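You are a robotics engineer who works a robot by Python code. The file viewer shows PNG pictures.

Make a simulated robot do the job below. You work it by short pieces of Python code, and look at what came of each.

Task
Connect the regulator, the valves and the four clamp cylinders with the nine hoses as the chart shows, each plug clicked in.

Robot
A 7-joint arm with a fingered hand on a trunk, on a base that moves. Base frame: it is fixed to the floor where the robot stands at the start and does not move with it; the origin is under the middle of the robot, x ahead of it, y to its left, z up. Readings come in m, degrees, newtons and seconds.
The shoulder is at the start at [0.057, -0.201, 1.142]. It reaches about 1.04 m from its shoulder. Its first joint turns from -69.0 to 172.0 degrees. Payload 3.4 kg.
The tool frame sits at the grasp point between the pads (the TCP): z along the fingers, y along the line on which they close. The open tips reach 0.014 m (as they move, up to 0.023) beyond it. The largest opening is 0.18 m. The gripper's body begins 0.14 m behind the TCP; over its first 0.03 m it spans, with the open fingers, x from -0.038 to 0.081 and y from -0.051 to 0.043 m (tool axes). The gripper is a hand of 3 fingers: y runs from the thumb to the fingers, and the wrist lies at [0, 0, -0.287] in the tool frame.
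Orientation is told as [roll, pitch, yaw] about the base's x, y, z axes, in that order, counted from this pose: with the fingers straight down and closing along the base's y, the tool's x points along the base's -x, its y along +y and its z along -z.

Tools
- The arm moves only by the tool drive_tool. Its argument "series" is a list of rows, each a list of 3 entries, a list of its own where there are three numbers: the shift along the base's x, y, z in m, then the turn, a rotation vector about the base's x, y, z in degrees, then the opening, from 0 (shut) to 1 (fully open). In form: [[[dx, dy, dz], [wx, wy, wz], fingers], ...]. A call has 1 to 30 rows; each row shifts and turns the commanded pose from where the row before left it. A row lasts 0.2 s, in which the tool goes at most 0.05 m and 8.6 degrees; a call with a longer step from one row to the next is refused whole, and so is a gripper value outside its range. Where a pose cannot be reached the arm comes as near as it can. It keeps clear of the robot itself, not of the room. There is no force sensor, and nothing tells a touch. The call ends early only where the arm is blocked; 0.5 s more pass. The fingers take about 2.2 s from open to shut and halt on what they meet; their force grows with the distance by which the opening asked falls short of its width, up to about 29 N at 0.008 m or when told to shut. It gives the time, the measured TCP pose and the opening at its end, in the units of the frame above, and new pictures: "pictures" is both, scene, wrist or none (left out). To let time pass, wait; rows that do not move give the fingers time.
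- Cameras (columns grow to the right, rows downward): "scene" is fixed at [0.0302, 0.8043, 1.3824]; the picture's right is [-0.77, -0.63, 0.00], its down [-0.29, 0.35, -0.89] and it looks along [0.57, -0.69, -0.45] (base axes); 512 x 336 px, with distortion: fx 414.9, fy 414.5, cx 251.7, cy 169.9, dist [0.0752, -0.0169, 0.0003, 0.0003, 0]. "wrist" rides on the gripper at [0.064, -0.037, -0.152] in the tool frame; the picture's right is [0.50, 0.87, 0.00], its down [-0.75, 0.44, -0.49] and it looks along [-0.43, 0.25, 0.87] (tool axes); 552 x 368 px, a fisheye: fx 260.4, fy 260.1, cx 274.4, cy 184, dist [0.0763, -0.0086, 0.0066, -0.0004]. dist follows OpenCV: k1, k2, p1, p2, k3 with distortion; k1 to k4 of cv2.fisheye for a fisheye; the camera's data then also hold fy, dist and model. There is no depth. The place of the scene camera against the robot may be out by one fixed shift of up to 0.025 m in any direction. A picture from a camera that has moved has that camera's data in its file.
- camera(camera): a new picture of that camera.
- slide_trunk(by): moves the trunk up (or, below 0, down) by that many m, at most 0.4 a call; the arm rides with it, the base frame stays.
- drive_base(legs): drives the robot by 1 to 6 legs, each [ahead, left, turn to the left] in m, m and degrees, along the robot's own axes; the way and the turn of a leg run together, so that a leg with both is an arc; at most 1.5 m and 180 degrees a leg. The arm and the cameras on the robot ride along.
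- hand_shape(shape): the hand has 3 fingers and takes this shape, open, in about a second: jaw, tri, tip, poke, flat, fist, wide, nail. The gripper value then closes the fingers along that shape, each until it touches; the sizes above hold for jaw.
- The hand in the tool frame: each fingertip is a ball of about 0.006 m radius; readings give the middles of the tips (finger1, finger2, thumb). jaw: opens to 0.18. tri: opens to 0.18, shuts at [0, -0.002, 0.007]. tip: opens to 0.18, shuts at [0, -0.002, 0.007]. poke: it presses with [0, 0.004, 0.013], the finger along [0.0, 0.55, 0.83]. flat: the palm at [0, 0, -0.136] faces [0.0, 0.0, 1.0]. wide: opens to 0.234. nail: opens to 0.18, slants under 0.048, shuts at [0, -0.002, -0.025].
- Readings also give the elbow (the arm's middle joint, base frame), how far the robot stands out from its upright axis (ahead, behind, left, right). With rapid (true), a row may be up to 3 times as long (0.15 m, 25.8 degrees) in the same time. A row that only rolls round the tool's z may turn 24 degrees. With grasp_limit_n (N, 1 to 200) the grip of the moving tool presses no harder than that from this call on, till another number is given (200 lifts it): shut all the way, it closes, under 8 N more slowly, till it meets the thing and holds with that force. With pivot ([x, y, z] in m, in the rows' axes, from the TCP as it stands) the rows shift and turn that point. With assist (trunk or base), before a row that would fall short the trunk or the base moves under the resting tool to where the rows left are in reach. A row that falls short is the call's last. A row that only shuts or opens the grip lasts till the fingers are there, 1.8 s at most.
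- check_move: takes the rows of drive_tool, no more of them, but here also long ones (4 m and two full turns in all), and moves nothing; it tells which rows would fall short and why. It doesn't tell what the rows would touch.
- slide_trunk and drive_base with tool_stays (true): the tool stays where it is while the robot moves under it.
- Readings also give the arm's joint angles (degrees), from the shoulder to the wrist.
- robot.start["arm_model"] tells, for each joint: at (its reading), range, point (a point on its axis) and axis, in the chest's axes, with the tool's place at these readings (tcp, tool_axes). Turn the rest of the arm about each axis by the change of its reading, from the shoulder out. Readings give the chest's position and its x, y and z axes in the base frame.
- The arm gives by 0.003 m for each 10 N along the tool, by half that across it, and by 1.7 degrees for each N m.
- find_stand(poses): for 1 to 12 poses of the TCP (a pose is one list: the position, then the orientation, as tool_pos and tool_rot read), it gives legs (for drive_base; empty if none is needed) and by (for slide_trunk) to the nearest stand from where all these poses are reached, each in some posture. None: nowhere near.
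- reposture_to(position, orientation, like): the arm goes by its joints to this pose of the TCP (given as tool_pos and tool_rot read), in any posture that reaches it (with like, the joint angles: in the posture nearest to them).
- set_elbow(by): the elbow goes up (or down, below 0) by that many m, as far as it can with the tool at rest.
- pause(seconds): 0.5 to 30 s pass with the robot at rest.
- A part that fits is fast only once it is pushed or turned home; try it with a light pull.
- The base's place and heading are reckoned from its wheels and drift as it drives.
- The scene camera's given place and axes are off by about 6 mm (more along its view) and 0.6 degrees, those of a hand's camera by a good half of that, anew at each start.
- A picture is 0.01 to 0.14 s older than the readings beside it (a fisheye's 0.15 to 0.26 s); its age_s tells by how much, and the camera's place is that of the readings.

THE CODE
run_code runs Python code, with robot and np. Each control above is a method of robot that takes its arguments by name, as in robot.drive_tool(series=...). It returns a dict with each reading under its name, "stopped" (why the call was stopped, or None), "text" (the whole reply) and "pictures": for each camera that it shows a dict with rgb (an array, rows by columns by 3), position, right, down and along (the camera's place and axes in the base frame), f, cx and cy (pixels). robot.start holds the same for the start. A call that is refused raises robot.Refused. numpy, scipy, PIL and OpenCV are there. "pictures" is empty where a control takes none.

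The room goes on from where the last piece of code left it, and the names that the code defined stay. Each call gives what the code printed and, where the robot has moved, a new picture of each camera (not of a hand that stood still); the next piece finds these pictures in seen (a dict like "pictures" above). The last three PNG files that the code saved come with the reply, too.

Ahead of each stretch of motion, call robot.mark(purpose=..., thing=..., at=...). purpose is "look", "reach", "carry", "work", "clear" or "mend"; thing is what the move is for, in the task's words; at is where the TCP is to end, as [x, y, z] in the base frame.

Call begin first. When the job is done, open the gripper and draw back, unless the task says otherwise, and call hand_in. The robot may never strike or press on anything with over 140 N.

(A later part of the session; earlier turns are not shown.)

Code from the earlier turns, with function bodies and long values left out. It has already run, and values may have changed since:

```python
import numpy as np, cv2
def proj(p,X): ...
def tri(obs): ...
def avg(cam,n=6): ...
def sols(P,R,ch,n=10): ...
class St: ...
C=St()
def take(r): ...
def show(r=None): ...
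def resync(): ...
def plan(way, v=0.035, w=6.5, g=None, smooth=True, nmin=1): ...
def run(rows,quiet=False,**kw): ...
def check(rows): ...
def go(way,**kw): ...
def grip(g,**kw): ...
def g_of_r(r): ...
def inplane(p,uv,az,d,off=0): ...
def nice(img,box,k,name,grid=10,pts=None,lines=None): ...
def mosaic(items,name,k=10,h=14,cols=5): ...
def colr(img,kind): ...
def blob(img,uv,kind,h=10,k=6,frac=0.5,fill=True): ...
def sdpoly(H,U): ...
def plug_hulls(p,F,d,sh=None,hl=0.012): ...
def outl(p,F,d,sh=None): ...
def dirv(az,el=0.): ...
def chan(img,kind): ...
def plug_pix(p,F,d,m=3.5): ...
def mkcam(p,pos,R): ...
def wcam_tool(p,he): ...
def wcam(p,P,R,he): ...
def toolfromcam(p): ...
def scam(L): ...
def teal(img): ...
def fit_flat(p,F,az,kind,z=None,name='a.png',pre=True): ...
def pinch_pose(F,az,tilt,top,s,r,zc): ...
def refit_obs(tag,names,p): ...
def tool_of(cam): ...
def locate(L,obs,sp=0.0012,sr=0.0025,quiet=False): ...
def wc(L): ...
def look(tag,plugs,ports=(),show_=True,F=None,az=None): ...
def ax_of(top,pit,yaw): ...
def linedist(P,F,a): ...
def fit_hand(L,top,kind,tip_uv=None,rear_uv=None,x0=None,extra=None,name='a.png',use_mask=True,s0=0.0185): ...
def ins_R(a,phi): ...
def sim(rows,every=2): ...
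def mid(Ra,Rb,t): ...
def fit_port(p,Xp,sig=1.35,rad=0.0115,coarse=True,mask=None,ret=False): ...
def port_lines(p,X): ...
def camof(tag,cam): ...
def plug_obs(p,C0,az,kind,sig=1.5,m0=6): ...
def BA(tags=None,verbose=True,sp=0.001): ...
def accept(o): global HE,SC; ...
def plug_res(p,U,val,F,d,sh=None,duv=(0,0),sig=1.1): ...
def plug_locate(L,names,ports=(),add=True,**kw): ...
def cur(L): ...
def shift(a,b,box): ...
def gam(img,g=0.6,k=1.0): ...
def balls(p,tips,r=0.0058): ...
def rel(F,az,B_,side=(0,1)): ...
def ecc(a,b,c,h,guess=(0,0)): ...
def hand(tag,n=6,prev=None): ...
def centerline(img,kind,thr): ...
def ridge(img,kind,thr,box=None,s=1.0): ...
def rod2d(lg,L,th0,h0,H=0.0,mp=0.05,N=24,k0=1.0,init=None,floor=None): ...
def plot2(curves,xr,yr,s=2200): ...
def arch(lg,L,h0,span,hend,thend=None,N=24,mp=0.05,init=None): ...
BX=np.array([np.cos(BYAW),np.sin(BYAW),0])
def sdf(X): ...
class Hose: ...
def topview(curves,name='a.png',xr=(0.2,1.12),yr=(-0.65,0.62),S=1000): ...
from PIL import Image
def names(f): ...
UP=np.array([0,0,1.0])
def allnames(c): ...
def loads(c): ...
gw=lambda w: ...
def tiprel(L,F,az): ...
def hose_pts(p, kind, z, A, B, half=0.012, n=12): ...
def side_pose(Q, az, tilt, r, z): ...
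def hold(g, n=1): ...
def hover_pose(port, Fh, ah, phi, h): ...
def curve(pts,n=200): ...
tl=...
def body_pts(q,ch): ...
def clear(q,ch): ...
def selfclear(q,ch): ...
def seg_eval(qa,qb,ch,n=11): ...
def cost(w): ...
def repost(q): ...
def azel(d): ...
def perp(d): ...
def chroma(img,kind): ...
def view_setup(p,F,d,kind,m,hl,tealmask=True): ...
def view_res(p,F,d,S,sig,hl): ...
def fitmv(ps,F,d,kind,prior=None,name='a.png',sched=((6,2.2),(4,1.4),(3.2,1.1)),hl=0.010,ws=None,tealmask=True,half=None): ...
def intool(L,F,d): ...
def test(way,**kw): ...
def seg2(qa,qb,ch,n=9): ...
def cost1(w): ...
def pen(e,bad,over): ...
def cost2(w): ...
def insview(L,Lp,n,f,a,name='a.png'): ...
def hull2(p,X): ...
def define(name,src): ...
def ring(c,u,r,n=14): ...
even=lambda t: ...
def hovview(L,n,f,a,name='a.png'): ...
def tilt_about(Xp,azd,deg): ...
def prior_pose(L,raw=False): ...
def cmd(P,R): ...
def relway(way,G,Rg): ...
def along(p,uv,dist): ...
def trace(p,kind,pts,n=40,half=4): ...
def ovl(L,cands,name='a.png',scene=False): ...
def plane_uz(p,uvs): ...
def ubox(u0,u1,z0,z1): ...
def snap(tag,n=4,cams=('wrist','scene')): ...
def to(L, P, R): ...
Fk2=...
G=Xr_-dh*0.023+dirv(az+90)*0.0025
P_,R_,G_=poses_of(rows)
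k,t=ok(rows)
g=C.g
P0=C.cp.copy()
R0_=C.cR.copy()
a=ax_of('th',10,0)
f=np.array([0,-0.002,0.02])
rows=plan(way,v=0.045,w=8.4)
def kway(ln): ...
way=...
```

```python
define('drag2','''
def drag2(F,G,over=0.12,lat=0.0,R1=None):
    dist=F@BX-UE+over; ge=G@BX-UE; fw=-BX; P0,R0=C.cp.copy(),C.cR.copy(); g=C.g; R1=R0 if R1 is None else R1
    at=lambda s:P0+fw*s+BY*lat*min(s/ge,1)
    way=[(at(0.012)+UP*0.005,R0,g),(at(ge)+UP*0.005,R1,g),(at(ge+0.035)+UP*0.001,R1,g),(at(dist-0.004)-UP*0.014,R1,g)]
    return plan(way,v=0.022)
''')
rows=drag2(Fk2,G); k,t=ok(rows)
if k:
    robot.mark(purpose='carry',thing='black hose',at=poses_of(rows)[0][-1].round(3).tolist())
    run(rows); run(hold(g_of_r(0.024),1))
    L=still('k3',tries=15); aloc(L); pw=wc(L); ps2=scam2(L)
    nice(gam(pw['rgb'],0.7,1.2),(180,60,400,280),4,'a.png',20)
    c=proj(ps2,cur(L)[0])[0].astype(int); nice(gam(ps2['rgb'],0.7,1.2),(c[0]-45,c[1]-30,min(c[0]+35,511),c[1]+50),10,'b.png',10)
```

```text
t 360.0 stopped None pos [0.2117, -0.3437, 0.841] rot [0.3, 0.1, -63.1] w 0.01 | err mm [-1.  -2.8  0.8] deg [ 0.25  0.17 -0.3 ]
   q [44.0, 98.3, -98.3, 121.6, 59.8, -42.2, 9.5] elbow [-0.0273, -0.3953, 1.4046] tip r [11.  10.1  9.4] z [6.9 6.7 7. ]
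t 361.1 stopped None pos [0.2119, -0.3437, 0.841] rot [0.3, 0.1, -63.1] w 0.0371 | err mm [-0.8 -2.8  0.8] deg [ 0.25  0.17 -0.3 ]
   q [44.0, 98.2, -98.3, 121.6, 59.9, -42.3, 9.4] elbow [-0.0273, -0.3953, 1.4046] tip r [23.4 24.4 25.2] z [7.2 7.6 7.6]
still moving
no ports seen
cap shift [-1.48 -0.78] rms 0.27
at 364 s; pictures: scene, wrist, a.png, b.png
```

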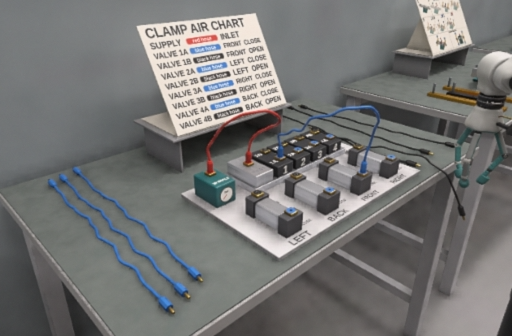

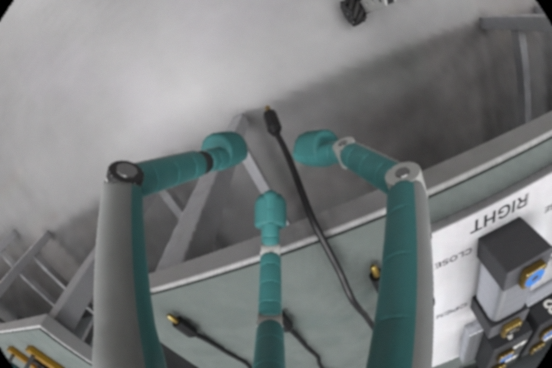

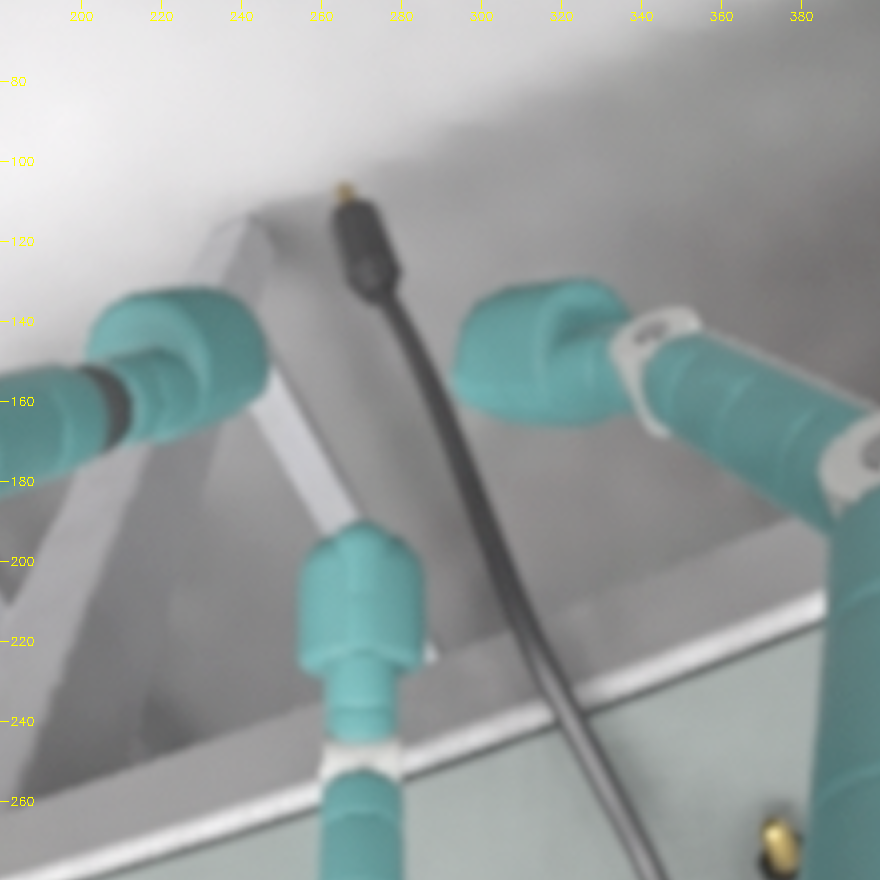

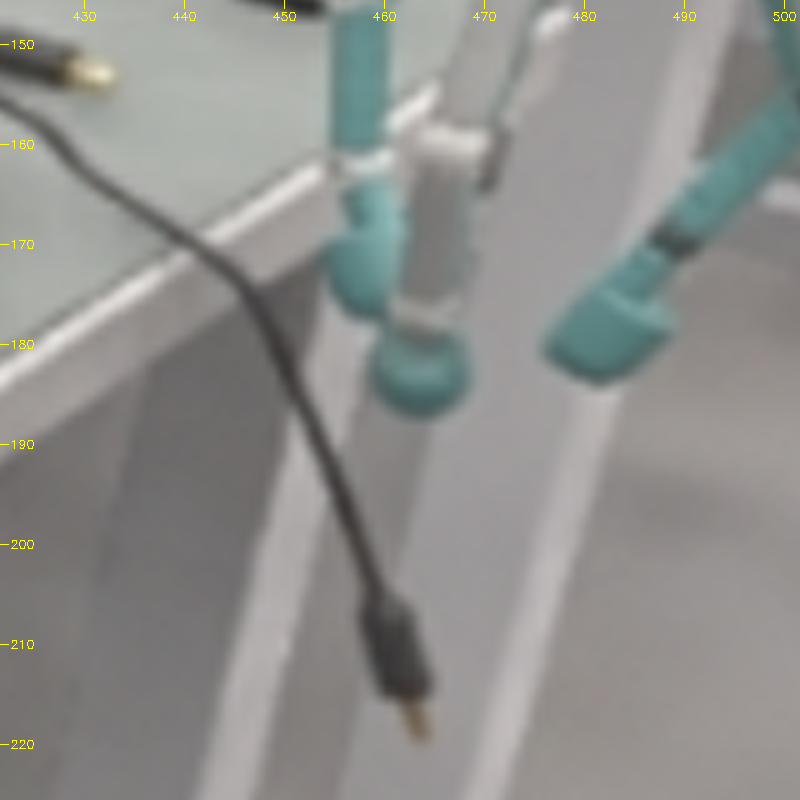

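```python
W_,S_=track((271,121),(461,210),'k')
L=still('k4',tries=15); pw=wc(L); ps2=scam2(L)
Xr,e=tri([(pw,(275,131)),(ps2,(459.3,205))]); Xt,e2=tri([(pw,(265.8,107)),(ps2,(464,219.3))]); print(Xr,e,Xt,e2,np.linalg.norm(Xt-Xr),azel(Xt-Xr))
d0=(Xt-Xr)/np.linalg.norm(Xt-Xr)
F5,d5=fit2([pw,ps2],Xt-d0*0.014,d0,'k',off=[0.02,0.6]); intool(L,F5,d5)
Xk=tri([(pw,(312,222)),(ps2,(446,174))])[0]; Xe=tri([(pw,(324,243)),(ps2,(439,169))])[0]; print(Xk,Xe,Xe@BX)
```

```text
wrist [273.1 122.1] range [0.1 0.2] scene [460.8 210.9] range [0.  0.1]
cap shift [-1.47 -0.79] rms 0.27
[ 0.21387336 -0.33393922  0.75313602] [array([-0.1, -0.2]), array([-0.1, -0. ])] [ 0.19466431 -0.33358283  0.71478494] [array([-0.7, -1. ]), array([-0.5, -0.2])] 0.04289428873232896 (np.float64(178.9370907520832), np.float64(-63.39096994658314))
F [ 0.2023 -0.3331  0.7273] az,el [174.2 -61.5] sd [0.5 0.3 1.9] [0.5 1. ] rad/off [-0.02  0.    0.   -0.03  0.74  0.4 ] cost 56
in tool: s 122.4 off [-22.4  42.6] alpha 28.7 dir -58
[ 0.26696661 -0.33591812  0.83390833] [ 0.28630256 -0.33619265  0.84209174] 0.32799328609613054
at 364 s; pictures: a.png
```

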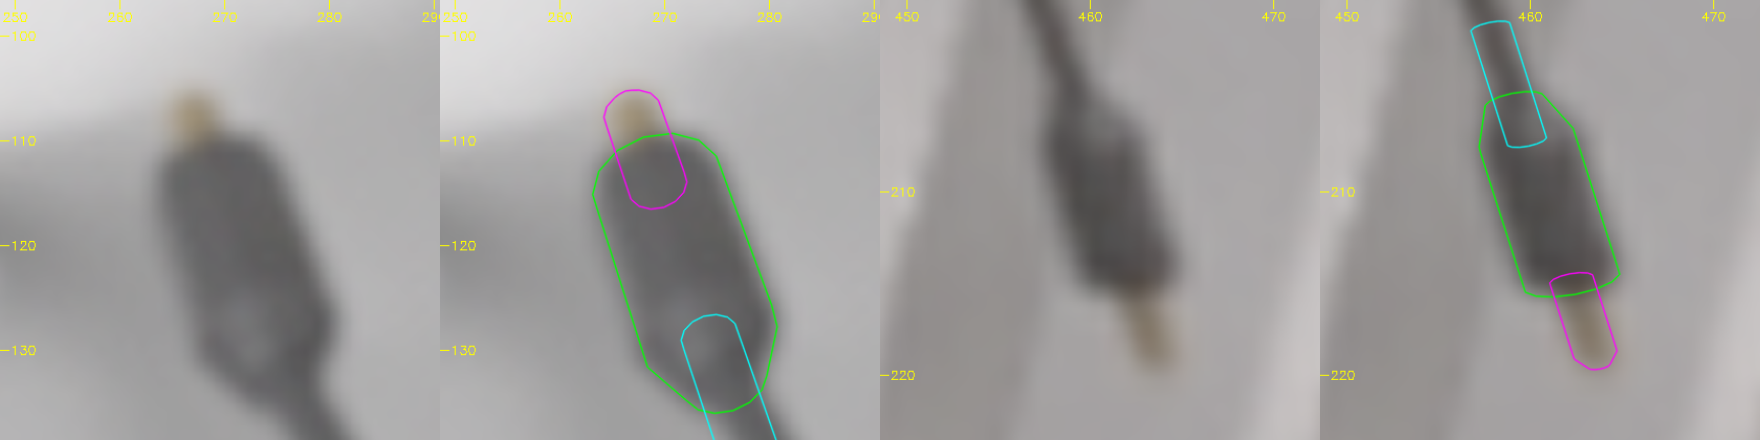

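```python
define('reach','''
def reach(L,F,d,Rg,HX,kind,via=(),s=0.0165,r=0.021,v=0.024,what='plug'):
    Pg=encl_pose(F,d,Rg,s); g=g_of_r(r)
    way=[to(L,P,R)+(g_of_r(r+0.003),) for P,R in via]+[to(L,Pg-Rg[:,2]*0.028,Rg)+(g_of_r(r+0.002),),to(L,Pg,Rg)+(g,)]
    rows=plan2(way,box=2,v=v); k,t=ok(rows); pc=np.array(pathclear(rows,HX)); print(len(rows),k,t[:100],'hose/table clear',pc[1:].min(0),pc[-1])
    if not k or pc[1:,1].min()<3 or pc[2:,0].min()<0: print(pc.T); return None,None,None
    robot.mark(purpose='reach',thing=what,at=way[-1][0].round(3).tolist())
    run(rows+hold(g,1)); L2=still('reach'); pw=wc(L2); ps2=scam2(L2)
    F2,d2=fit2([pw,ps2],F,d,kind,off=[0.02,0.6],ws=[1,0.5],sched=((6,2.2),(4,1.4),(2.8,0.95)),prior=lambda F_,d_:(F_-F)/0.003); intool(L2,F2,d2)
    return L2,F2,d2
def light(L=None,F=None,d=None,s=0.014,pit=14):
    if L is not None:
        Pt,Rt=cur(L); Pn=encl_pose(F,d,Rt,s); print('shift',((Pn-Pt)*1e3).round(1))
        if np.linalg.norm(Pn-Pt)>0.002: run(plan([to(L,Pn,Rt)+(g_of_r(0.018),)],v=0.008))
    run(hold(gw(0.011),4),grasp_limit_n=3); print(spiral())
    L2=snap('light',n=2); ovl2(L2,[fa2(L2,11,pit,0),fa2(L2,15,pit,0)],k=8,g=0.55); return L2
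''')
HX=polypts([Xe,Xk,F5-d5*0.029,F5],30)
Rg=frame_top(dirv(176,-75),-BX)
L2,F6,d6=reach(L,F5,d5,Rg,HX,'k',what='black hose plug')
```

```text
8 True every row is in reach
fingertips at the last pose, as now bent (base frame): [[0.222, -0.319, 0.736] hose/table clear [8 0] [9 6]
[[19 18 15 12  9  8  8  9  9]
 [17 15 10  7  4  0  1  4  6]]
at 364 s; pictures: scene, wrist
```

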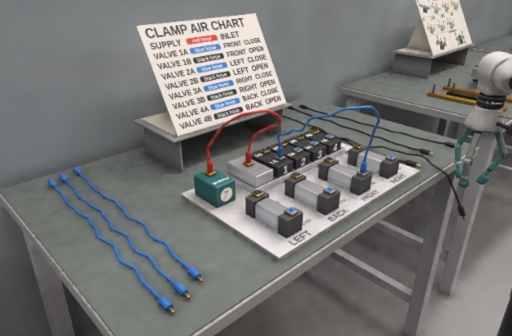

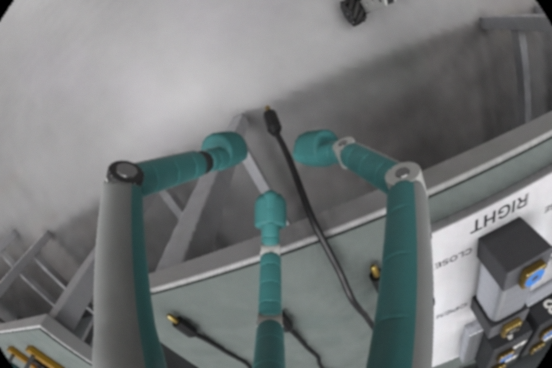

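```python
Rg=frame_top(dirv(176,-80),-BX)
L2,F6,d6=reach(L,F5,d5,Rg,HX,'k',via=[(np.array([0.202,-0.333,0.80]),frame_top(dirv(176,-86),dirv(182)))],what='black hose plug')
```

```text
8 True every row is in reach
fingertips at the last pose, as now bent (base frame): [[0.223, -0.319, 0.737] hose/table clear [ 7 11] [ 9 14]
t 366.4 stopped None pos [0.2109, -0.3388, 0.7456] rot [-10.1, -0.6, -97.0] w 0.0291 | err mm [-0.4 -1.7 -0.6] deg [0.25 0.16 0.13]
   q [47.1, 81.4, -105.3, 104.4, 68.7, -45.8, 39.4] elbow [0.0477, -0.3844, 1.3306] tip r [20.6 20.7 22.5] z [8.4 8.7 8.2]
cap shift [-1.46 -0.72] rms 0.22
F [ 0.2011 -0.3342  0.7278] az,el [175.3 -61.9] sd [0.1 0.8 1.7] [0.6 0.7] rad/off [ 0.01  0.   -0.   -0.01  0.3   0.02] cost 65
in tool: s 12.5 off [-2.3 -1.7] alpha 18.0 dir -92
at 368 s; pictures: scene, wrist, a.png
```

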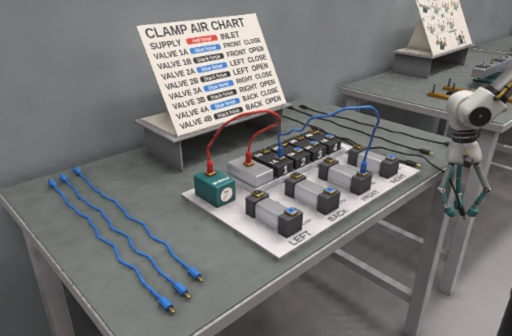

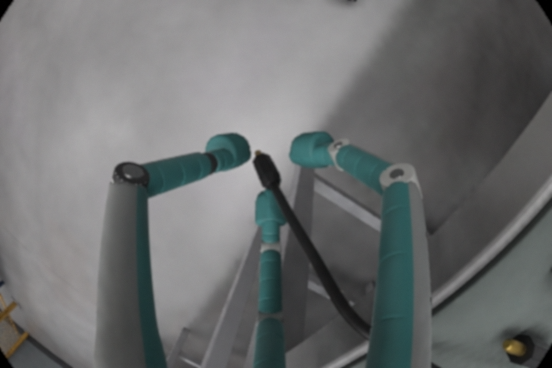

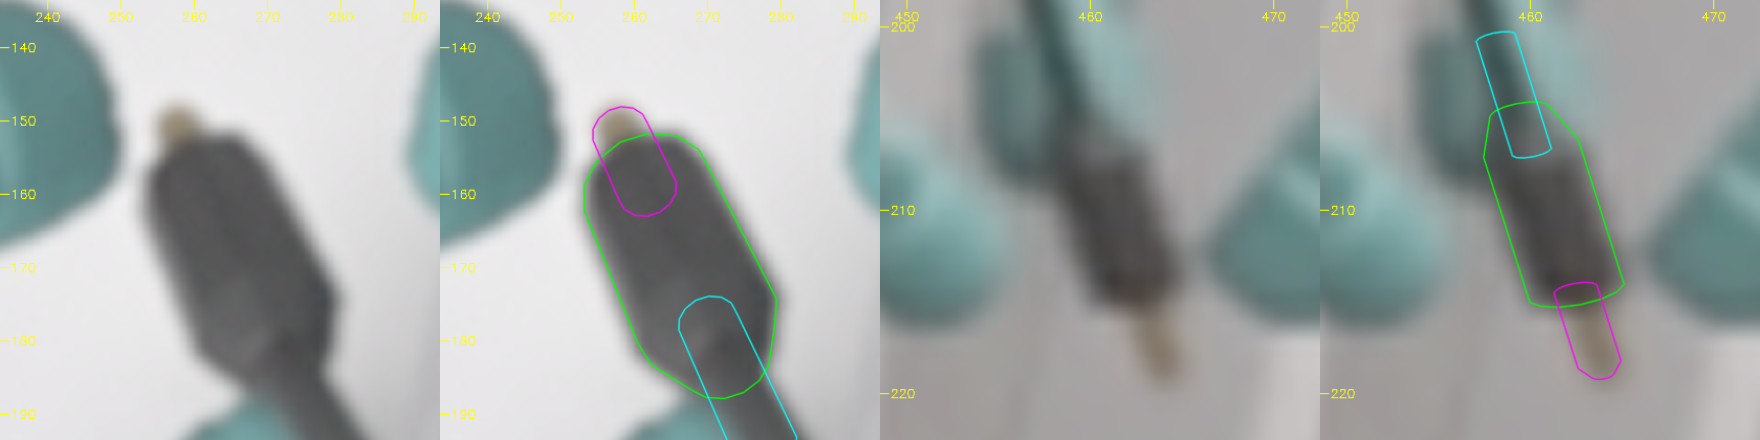

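```python
L=light(L2,F6,d6,s=0.0155,pit=16)
```

```text
shift [-1.3 -2.1  1.1]
t 371.8 stopped None pos [0.2079, -0.3417, 0.7467] rot [-10.1, -0.6, -97.0] w 0.0254 | err mm [-2.1 -2.5 -0.6] deg [0.25 0.16 0.13]
   q [46.9, 81.9, -105.2, 104.6, 68.8, -45.6, 39.0] elbow [0.0477, -0.386, 1.3323] tip r [17.4 15.5 17.8] z [6.5 7.8 6.6]
t 373.1 stopped None pos [0.2077, -0.3419, 0.7466] rot [-10.1, -0.6, -97.0] w 0.0105 | err mm [-2.3 -2.7 -0.7] deg [0.25 0.16 0.13]
   q [46.9, 81.9, -105.2, 104.6, 68.8, -45.6, 39.0] elbow [0.0477, -0.386, 1.3323] tip r [13.1 12.6 11.8] z [8.5 7.7 8.2]
tips r [13.1 12.6 11.8] az off [ 1.  4. -1.]
at 373 s; pictures: scene, wrist, a.png
```

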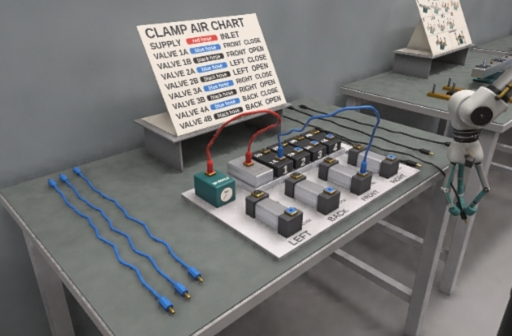

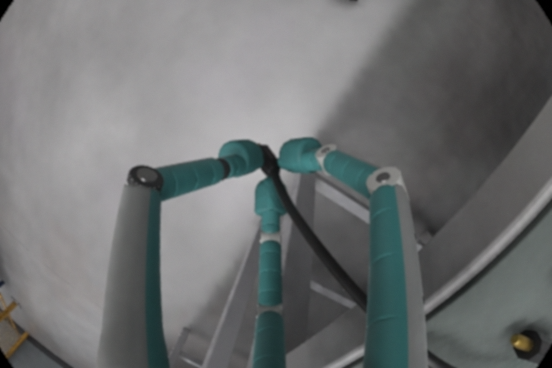

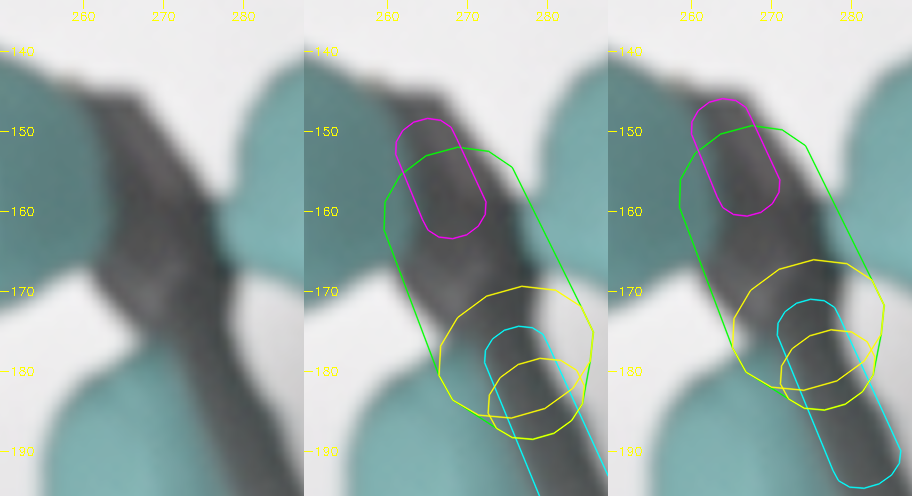

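```python
A=nice(gam(scam(L2)['rgb'],0.7,1.2),(420,150,490,230),10,None,10); B=nice(gam(scam(L)['rgb'],0.7,1.2),(420,150,490,230),10,None,10)
Image.fromarray(np.hstack([A,B])).save('b.png')
f1,a1=lmfit(L,tip=(257,142.5),rear=(270,163),x0=(24,20,0))
ovl2(L,[(f1,a1)],k=8,g=0.55)
```

```text
s 29.9 pitch 14.8 yaw -6.1 off [0.6 0.3] f [-2.5 -6.4 37.1] res [ 1.1  0.6 -0.8 -0.3  1.   0.1 -0.2 -0.7  0.6]
at 373 s; pictures: b.png, a.png
```

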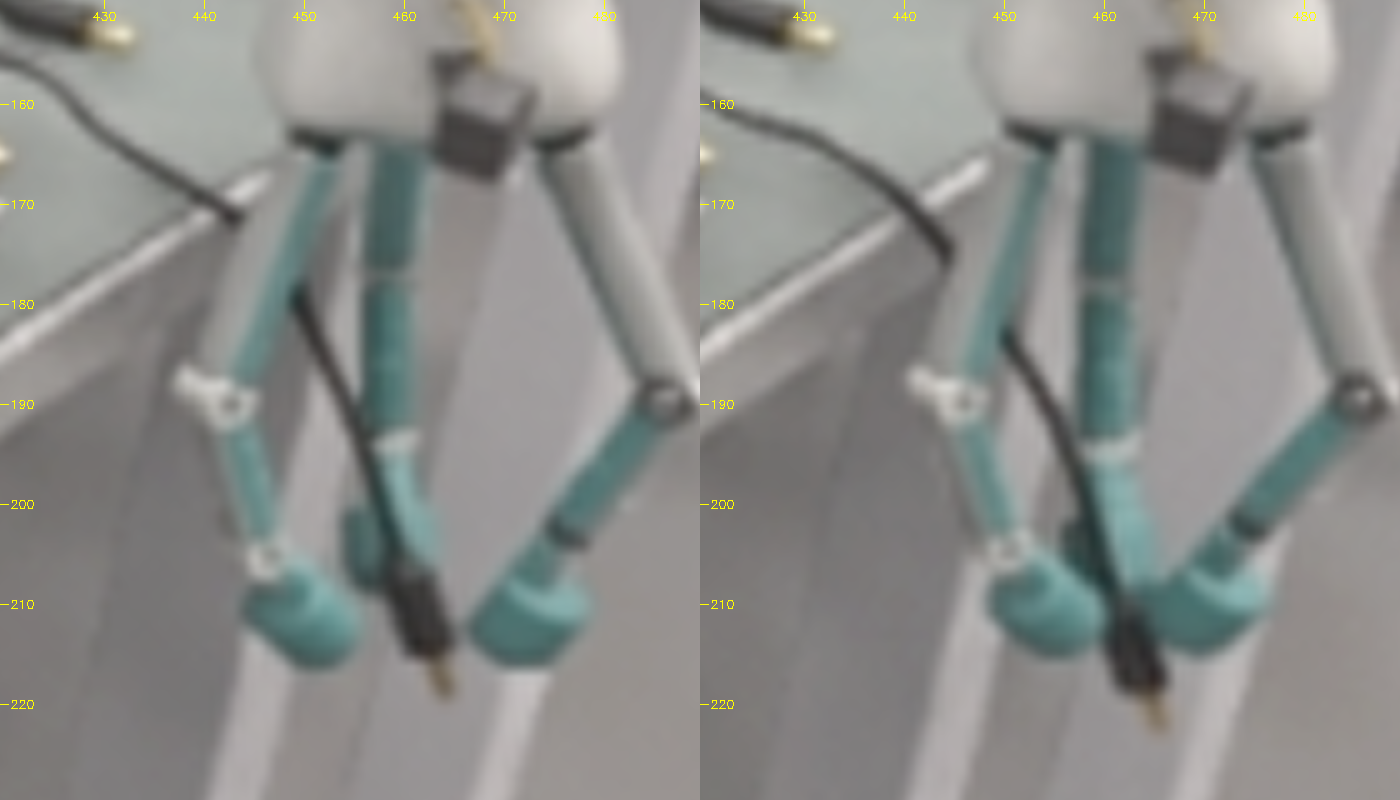

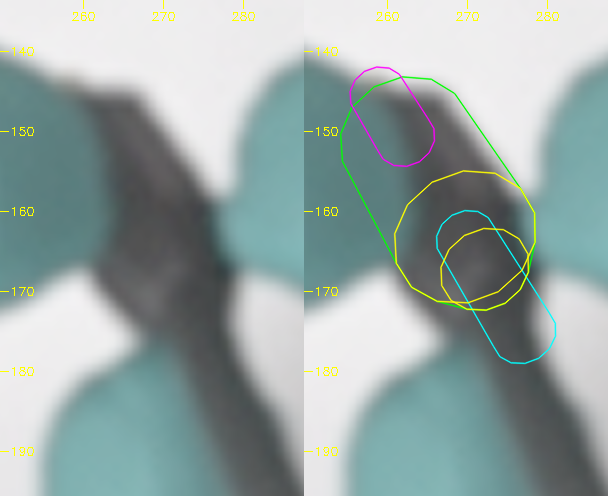

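```python
define('slide','''
def slide(dv,r=0.0175,pit=16):
    g=g_of_r(r); n=max(2,int(np.ceil(np.linalg.norm(dv)/0.006)))
    run(hold(g,1)+[[(np.array(dv)/n).tolist(),[0,0,0],g]]*n+hold(g,1)+hold(gw(0.011),4),grasp_limit_n=3); print(spiral())
    L2=snap('light',n=2); ovl2(L2,[fa2(L2,11,pit,0),fa2(L2,15,pit,0)],k=8,g=0.55); return L2
''')
L=slide(dirv(178,-70)*0.0115)
```

```text
t 375.6 stopped None pos [0.2059, -0.3406, 0.7369] rot [-10.1, -0.6, -97.0] w 0.0114 | err mm [-0.1 -1.6  0.3] deg [0.25 0.16 0.13]
   q [45.9, 80.9, -105.6, 103.4, 68.2, -44.3, 39.5] elbow [0.0503, -0.3845, 1.3257] tip r [12.4 12.3 11.5] z [6.2 7.9 7.2]
tips r [12.4 12.3 11.5] az off [-3.  1. -1.]
at 376 s; pictures: scene, wrist, a.png
```

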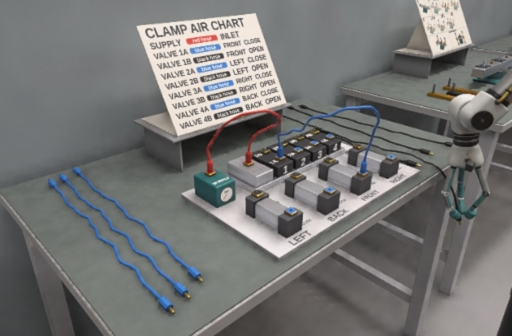

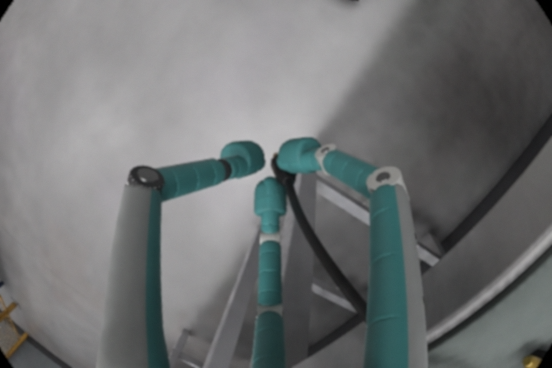

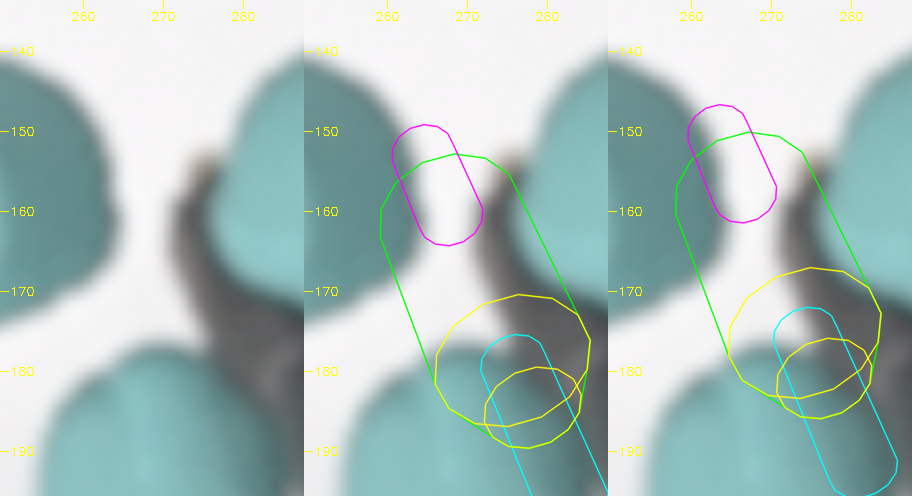

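```python
L=still('k6'); pw=wc(L); ps2=scam2(L)
A=nice(gam(ps2['rgb'],0.7,1.2),(420,150,490,230),10,None,10); B=nice(gam(pw['rgb'],0.6,1.2),(240,130,327,230),8,None,10)
Image.fromarray(np.hstack([A,B])).save('b.png')
```

```text
cap shift [-1.35 -0.42] rms 0.23
at 376 s; pictures: b.png
```

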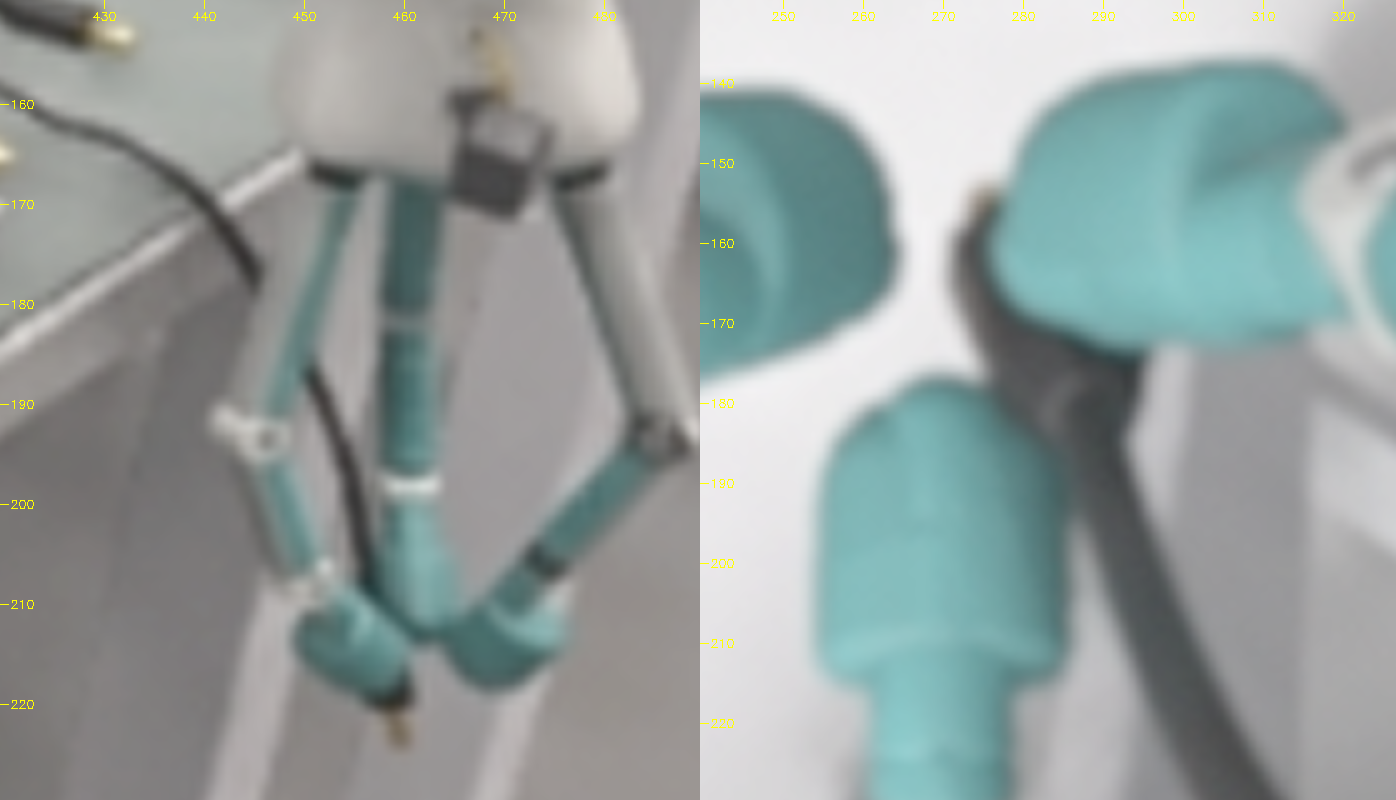

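```python
Xt,e=tri([(pw,(276,154)),(ps2,(459.8,223.5))]); Xr,e2=tri([(pw,(288.5,181)),(ps2,(457.2,210))]); d0=(Xt-Xr)/np.linalg.norm(Xt-Xr); F0=Xt-d0*0.0135; print(Xt,e,Xr,e2,azel(d0)); intool(L,F0,d0)
Rg=frame_top(dirv(176,-85),-BX); Pg=encl_pose(F0,d0,Rg,0.0145); print(fclear(Pg,Rg,0.022))
g=g_of_r(0.022)
if fclear(Pg,Rg,0.022)>0.004:
    run(hold(g,1)+plan([to(L,Pg,Rg)+(g,)],v=0.006,w=3)+hold(g,1))
    L2=still('reach'); pw=wc(L2); ps2=scam2(L2)
    F6,d6=fit2([pw,ps2],F0,d0,'k',off=[0.02,0.6],ws=[1,0.5],sched=((6,2.2),(4,1.4),(2.8,0.95)),prior=lambda F_,d_:(F_-F0)/0.004); intool(L2,F6,d6)
```

```text
[ 0.20221191 -0.33561999  0.69690574] [array([-1.2, -0.3]), array([-0.4, -0.1])] [ 0.21739765 -0.33516406  0.73611595] [array([-1.8, -0.6]), array([-0.5, -0.1])] (np.float64(-178.28028114318735), np.float64(-68.82039820549457))
in tool: s 21.1 off [ 0.5 10.8] alpha 11.1 dir -103
0.019384788619093492
t 377.1 stopped None pos [0.2118, -0.3406, 0.7258] rot [-5.1, -0.3, -97.5] w 0.0325 | err mm [-1.8 -0.6 -2.2] deg [0.21 0.31 0.06]
   q [43.3, 81.5, -106.1, 103.8, 60.9, -37.7, 45.2] elbow [0.0433, -0.387, 1.327] tip r [21.8 22.4 21.5] z [6.8 7.3 6.8]
cap shift [-1.15 -1.  ] rms 0.21
F [ 0.2031 -0.3287  0.7062] az,el [178.1 -65.5] sd [0.2 0.7 1.7] [0.7 0.7] rad/off [ 0.01  0.   -0.   -0.02  0.15  0.07] cost 58
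in tool: s 16.3 off [ 5.1 -3.7] alpha 19.4 dir -96
at 377 s; pictures: scene, wrist, a.png
```

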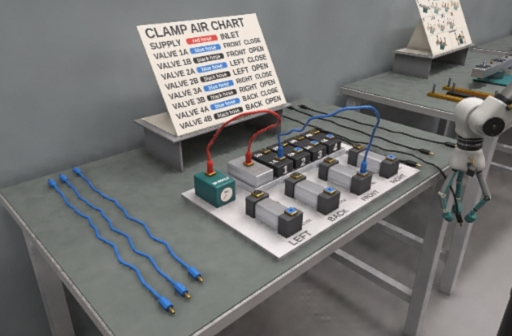

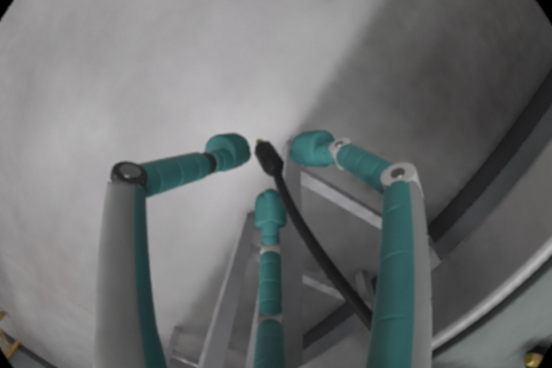

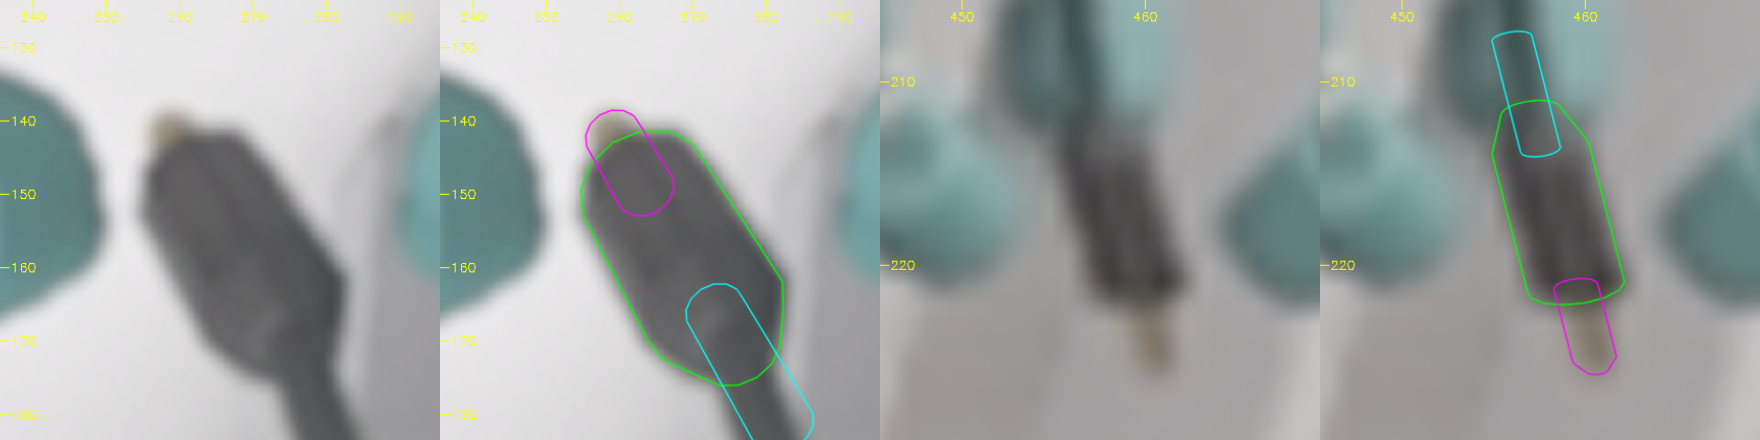

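```python
L=light(L2,F6,d6,s=0.014,pit=16)
```

```text
shift [-3.4  5.4 -2.4]
t 378.1 stopped None pos [0.2087, -0.336, 0.7258] rot [-5.1, -0.3, -97.5] w 0.0254 | err mm [-1.5 -1.5  0.1] deg [0.21 0.31 0.06]
   q [42.7, 81.5, -106.3, 104.4, 59.4, -37.4, 46.8] elbow [0.0435, -0.3849, 1.3256] tip r [15.6 16.  17.4] z [6.8 5.9 5.7]
t 379.6 stopped None pos [0.2088, -0.3358, 0.7259] rot [-5.1, -0.3, -97.5] w 0.0143 | err mm [-1.4 -1.3  0.2] deg [0.21 0.31 0.06]
   q [42.7, 81.5, -106.3, 104.4, 59.5, -37.4, 46.7] elbow [0.0435, -0.3849, 1.3256] tip r [12.3 12.7 11.9] z [5.8 7.6 7.4]
tips r [12.3 12.7 11.9] az off [2. 1. 3.]
at 380 s; pictures: scene, wrist, a.png
```

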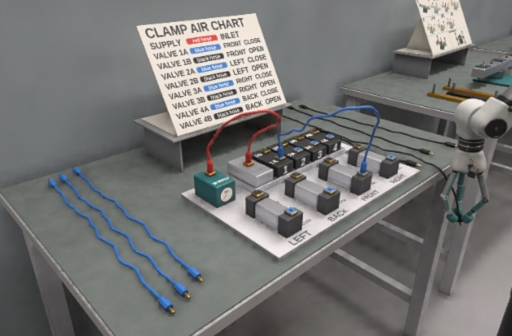

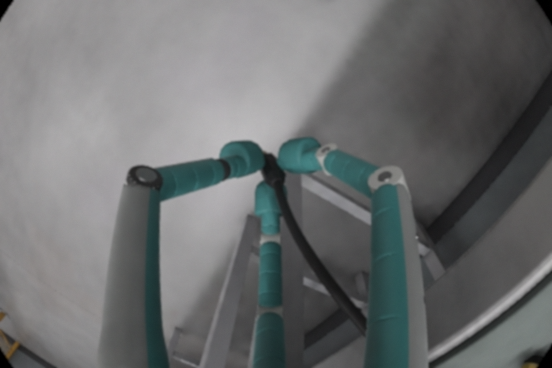

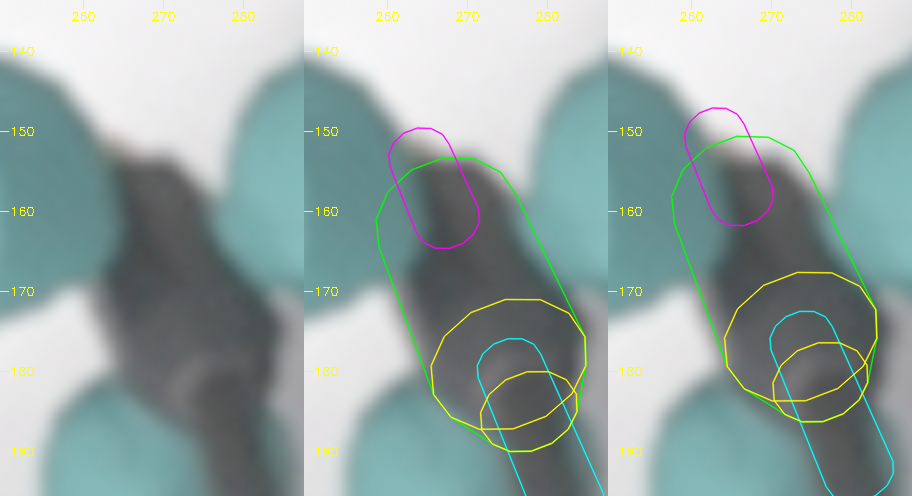

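```python
ps=scam(L)
nice(gam(ps['rgb'],0.8,1.1),(195,90,400,190),6,'b.png',10)
define('archfit','''
def archfit(p,uv,A,B,Ltot=0.52):
    A=MAP[A]+UP*0.056; B=MAP[B]+UP*0.056; e=(B-A)/np.linalg.norm(B-A); h=np.cross(UP,e); out=[]
    for ln in range(-70,71,10):
        v=UP*np.cos(np.radians(ln))+h*np.sin(np.radians(ln)); n=np.cross(e,v); X=[]
        for u in uv:
            r=np.array(along(p,u,1.0))-p['position']; X.append(p['position']+r*((A-p['position'])@n)/(r@n))
        X=np.vstack([A,X,B]); out.append((ln,np.linalg.norm(np.diff(X,axis=0),axis=1).sum()+0.054,X))
    print([(o[0],round(o[1],2)) for o in out]); return {o[0]:o[2] for o in out}
''')
```

```text
at 380 s; pictures: b.png
```

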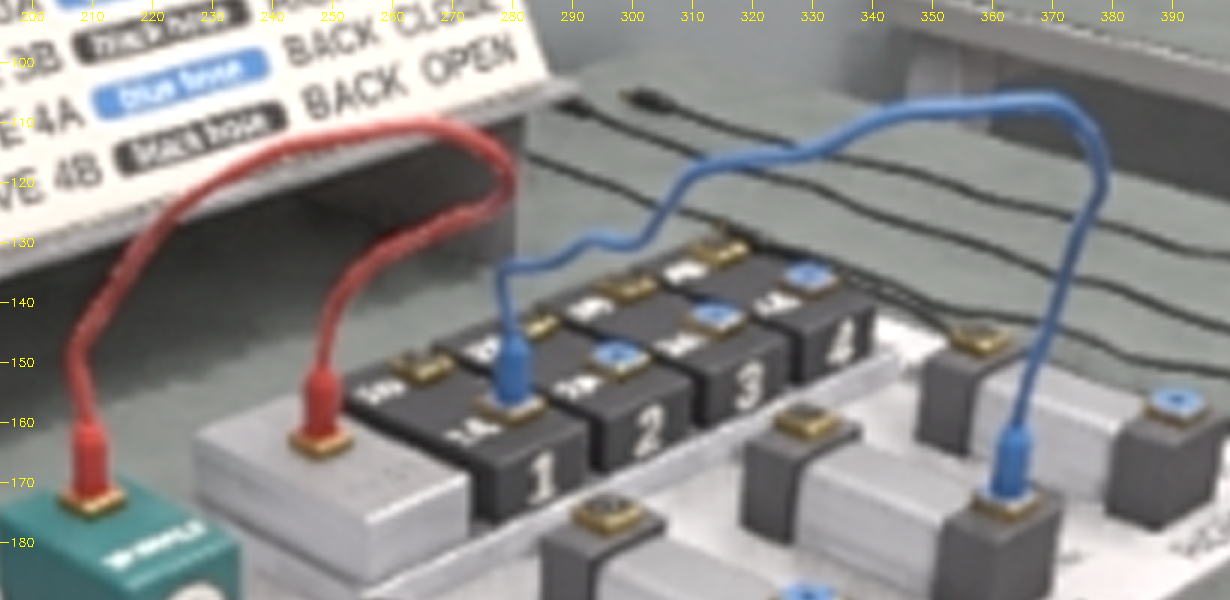

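```python
uv=[(279,134.5),(287,133),(293,130),(300,130),(310,117.5),(328,115),(345,108.5),(360,107),(370,106.5),(377,112),(378.5,120),(374,130),(369,143),(366,153)]
AR=archfit(ps,uv,'1A','FC')
for k in (-60,-50,0,50,60): print(k,AR[k][[4,5,7,9,11]].round(2).tolist())
AR2=archfit(ps,[(207.5,149),(214,137),(226,122),(245,113),(265,110),(277,115),(279,121),(272,126),(258,131),(250,140)],'SUP','INL')
```

```text
[(-70, np.float64(74.23)), (-60, np.float64(1.22)), (-50, np.float64(0.75)), (-40, np.float64(0.59)), (-30, np.float64(0.52)), (-20, np.float64(0.48)), (-10, np.float64(0.45)), (0, np.float64(0.44)), (10, np.float64(0.43)), (20, np.float64(0.43)), (30, np.float64(0.43)), (40, np.float64(0.44)), (50, np.float64(0.46)), (60, np.float64(0.48)), (70, np.float64(0.53))]
-60 [[0.47, 0.12, 1.05], [0.37, 0.24, 1.14], [0.27, 0.32, 1.19], [0.23, 0.33, 1.21], [0.25, 0.26, 1.17]]
-50 [[0.52, 0.04, 1.02], [0.46, 0.09, 1.08], [0.37, 0.13, 1.13], [0.32, 0.13, 1.14], [0.32, 0.08, 1.1]]
0 [[0.55, -0.02, 0.99], [0.53, -0.02, 1.03], [0.45, -0.05, 1.06], [0.4, -0.06, 1.07], [0.38, -0.07, 1.04]]
50 [[0.56, -0.03, 0.98], [0.55, -0.07, 1.01], [0.49, -0.12, 1.03], [0.43, -0.15, 1.04], [0.4, -0.13, 1.02]]
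60 [[0.56, -0.04, 0.98], [0.56, -0.08, 1.0], [0.5, -0.14, 1.03], [0.44, -0.17, 1.03], [0.41, -0.15, 1.01]]
[(-70, np.float64(7.48)), (-60, np.float64(1.16)), (-50, np.float64(0.63)), (-40, np.float64(0.5)), (-30, np.float64(0.45)), (-20, np.float64(0.43)), (-10, np.float64(0.43)), (0, np.float64(0.43)), (10, np.float64(0.43)), (20, np.float64(0.44)), (30, np.float64(0.45)), (40, np.float64(0.47)), (50, np.float64(0.49)), (60, np.float64(0.51)), (70, np.float64(0.55))]
at 380 s; pictures: none, as the robot has not moved
```

```python
run(hold(0,2),grasp_limit_n=14); print(spiral())
f,a=fa(L,12.5,8,0)
W=[([0.205,-0.333,0.87],tl(insR(a,175),173,14)),([0.33,-0.35,1.10],insR(a,182)),([0.50,-0.37,1.35],tl(insR(a,205),-35,15)),([0.37,-0.39,1.355],tl(insR(a,270),-45,24)),([0.28,-0.36,1.29],tl(insR(a,320),-45,20)),([0.31,-0.27,1.18],tl(insR(a,350),-35,4))]
way=[cmd(np.array(P),R)+(0,) for P,R in W]
rows=plan2(way,box=4,v=0.045,w=8.4); print(len(rows),robot.check_move(series=longrows(way))['text'][:100],ok(rows)[0]); testrows(rows,4)
```

```text
t 380.4 stopped None pos [0.2087, -0.3359, 0.7258] rot [-5.1, -0.3, -97.5] w 0.0146 | err mm [-1.5 -1.4  0.1] deg [0.21 0.31 0.06]
   q [42.7, 81.5, -106.3, 104.4, 59.5, -37.4, 46.7] elbow [0.0435, -0.3849, 1.3256] tip r [11.2 10.6  9.9] z [5.8 5.6 5.2]
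tips r [11.2 10.6  9.9] az off [ 1. -1. -1.]
38 every row is in reach
fingertips at the last pose, as now bent (base frame): [[0.301, -0.285, 1.173] True
4 [ 0.21 -0.34  0.81] [  48.   92. -102.  116.   65.  -47.   40.] e 0.1 0.0 dq 5 clear 0.005
8 [ 0.26 -0.35  0.98] [ 58. 105. -87. 128.  78. -63.  28.] e 0.0 0.0 dq 4 clear 0.103
12 [ 0.35 -0.36  1.13] [ 68. 103. -69. 125.  89. -79.  18.] e 0.0 0.0 dq 5 clear 0.241
16 [ 0.45 -0.37  1.28] [ 79.  87. -55. 111.  87. -99.   4.] e 0.1 0.0 dq 5 clear 0.372
20 [ 0.47 -0.38  1.35] [  86.   81.  -52.  105.   85. -109.  -23.] e 0.0 0.0 dq 8 clear 0.427
24 [ 0.4  -0.39  1.35] [  87.   89.  -51.  113.   90. -110.  -55.] e 0.0 0.0 dq 8 clear 0.451
28 [ 0.34 -0.39  1.33] [  87.   98.  -53.  121.   95. -109.  -86.] e 0.0 0.0 dq 7 clear 0.432
32 [ 0.29 -0.36  1.28] [  85.  104.  -57.  130.   99. -108. -114.] e 0.0 0.0 dq 6 clear 0.379
36 [ 0.31 -0.29  1.19] [  80.   96.  -65.  131.  101. -104. -130.] e 0.0 0.0 dq 3 clear 0.274
38 [ 0.31 -0.28  1.18] [  79.   94.  -66.  131.  101. -104. -132.] e 0.0 0.0 dq 1 clear 0.257
at 380 s; pictures: scene, wrist
```

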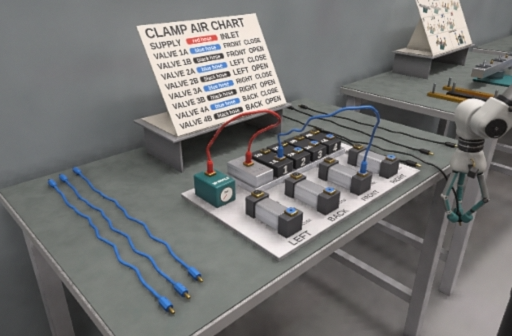

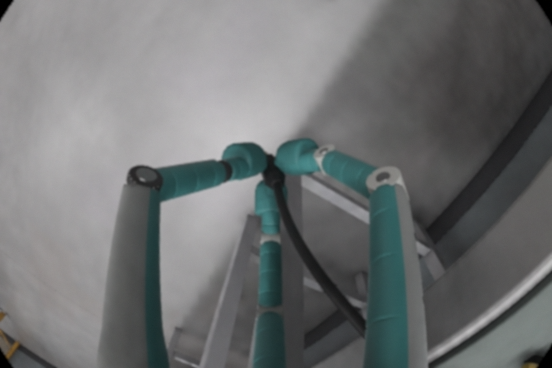

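```python
define('carry','''
def carry(parts,what,box=4,v=0.045,w=8.4):
    ways=[[cmd(np.array(P,float),R)+(0,) for P,R in W] for W in parts]
    t=robot.check_move(series=longrows(sum(ways,[])))['text']
    if not t.startswith('every row'): print('NOT RUN',t[:300]); return False
    robot.mark(purpose='carry',thing=what,at=ways[-1][-1][0].round(3).tolist())
    for way in ways:
        rows=plan2(way,box=box,v=v,w=w)
        if not run(rows): return False
        print(len(rows),spiral())
        if 'out of reach' in C.r['text'] or np.linalg.norm(C.p-C.cp)>0.012: print(C.r['text'][-500:]); resync(); return False
    return True
''')
if carry([W[:3],W[3:]+[([0.355,-0.17,1.15],insR(a,362))]],'black hose'):
    L=snap('k7',n=1); aloc(L); pw=wc(L)
    Image.fromarray(gam(pw['rgb'],0.8,1.1)).resize((1104,736),Image.LANCZOS).save('a.png')
    nice(gam(scam(L)['rgb'],0.8,1.1),(195,60,480,300),4,'b.png',20)
```

```text
t 385.1 stopped None pos [0.4992, -0.3777, 1.3491] rot [15.6, -12.9, -65.9] w 0.0134 | err mm [-0.4 -2.4  0.3] deg [ 0.04  0.05 -0.13]
   q [86.7, 77.0, -52.3, 101.2, 82.9, -107.8, -6.2] elbow [0.1036, -0.3807, 1.4093] tip r [11.1 12.1  8.5] z [5.6 7.1 6.6]
20 tips r [11.1 12.1  8.5] az off [ 1. -4.  3.]
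t 390.6 stopped None pos [0.3547, -0.1783, 1.1487] rot [7.6, 0.0, 91.9] w 0.0131 | err mm [ 0.4 -2.8 -0.1] deg [ 0.01 -0.4  -0.19]
   q [78.0, 78.9, -68.3, 130.7, 100.3, -104.1, -129.3] elbow [0.0929, -0.38, 1.3854] tip r [10.4 12.1  9.4] z [5.9 7.1 6.4]
25 tips r [10.4 12.1  9.4] az off [ 6. -4. -2.]
located [ 0.3556 -0.1693  1.1487] vs prior [-0.6  3.  -0.6] {'LO': 1.5, 'BO': 0.6, 'FO': 0.4, 'RC': 0.2, 'RO': 0.3, '1B': 0.2, '2A': 0.6, '2B': 0.3, '3A': 0.4, '3B': 0.6}
at 391 s; pictures: scene, wrist, a.png, b.png
```

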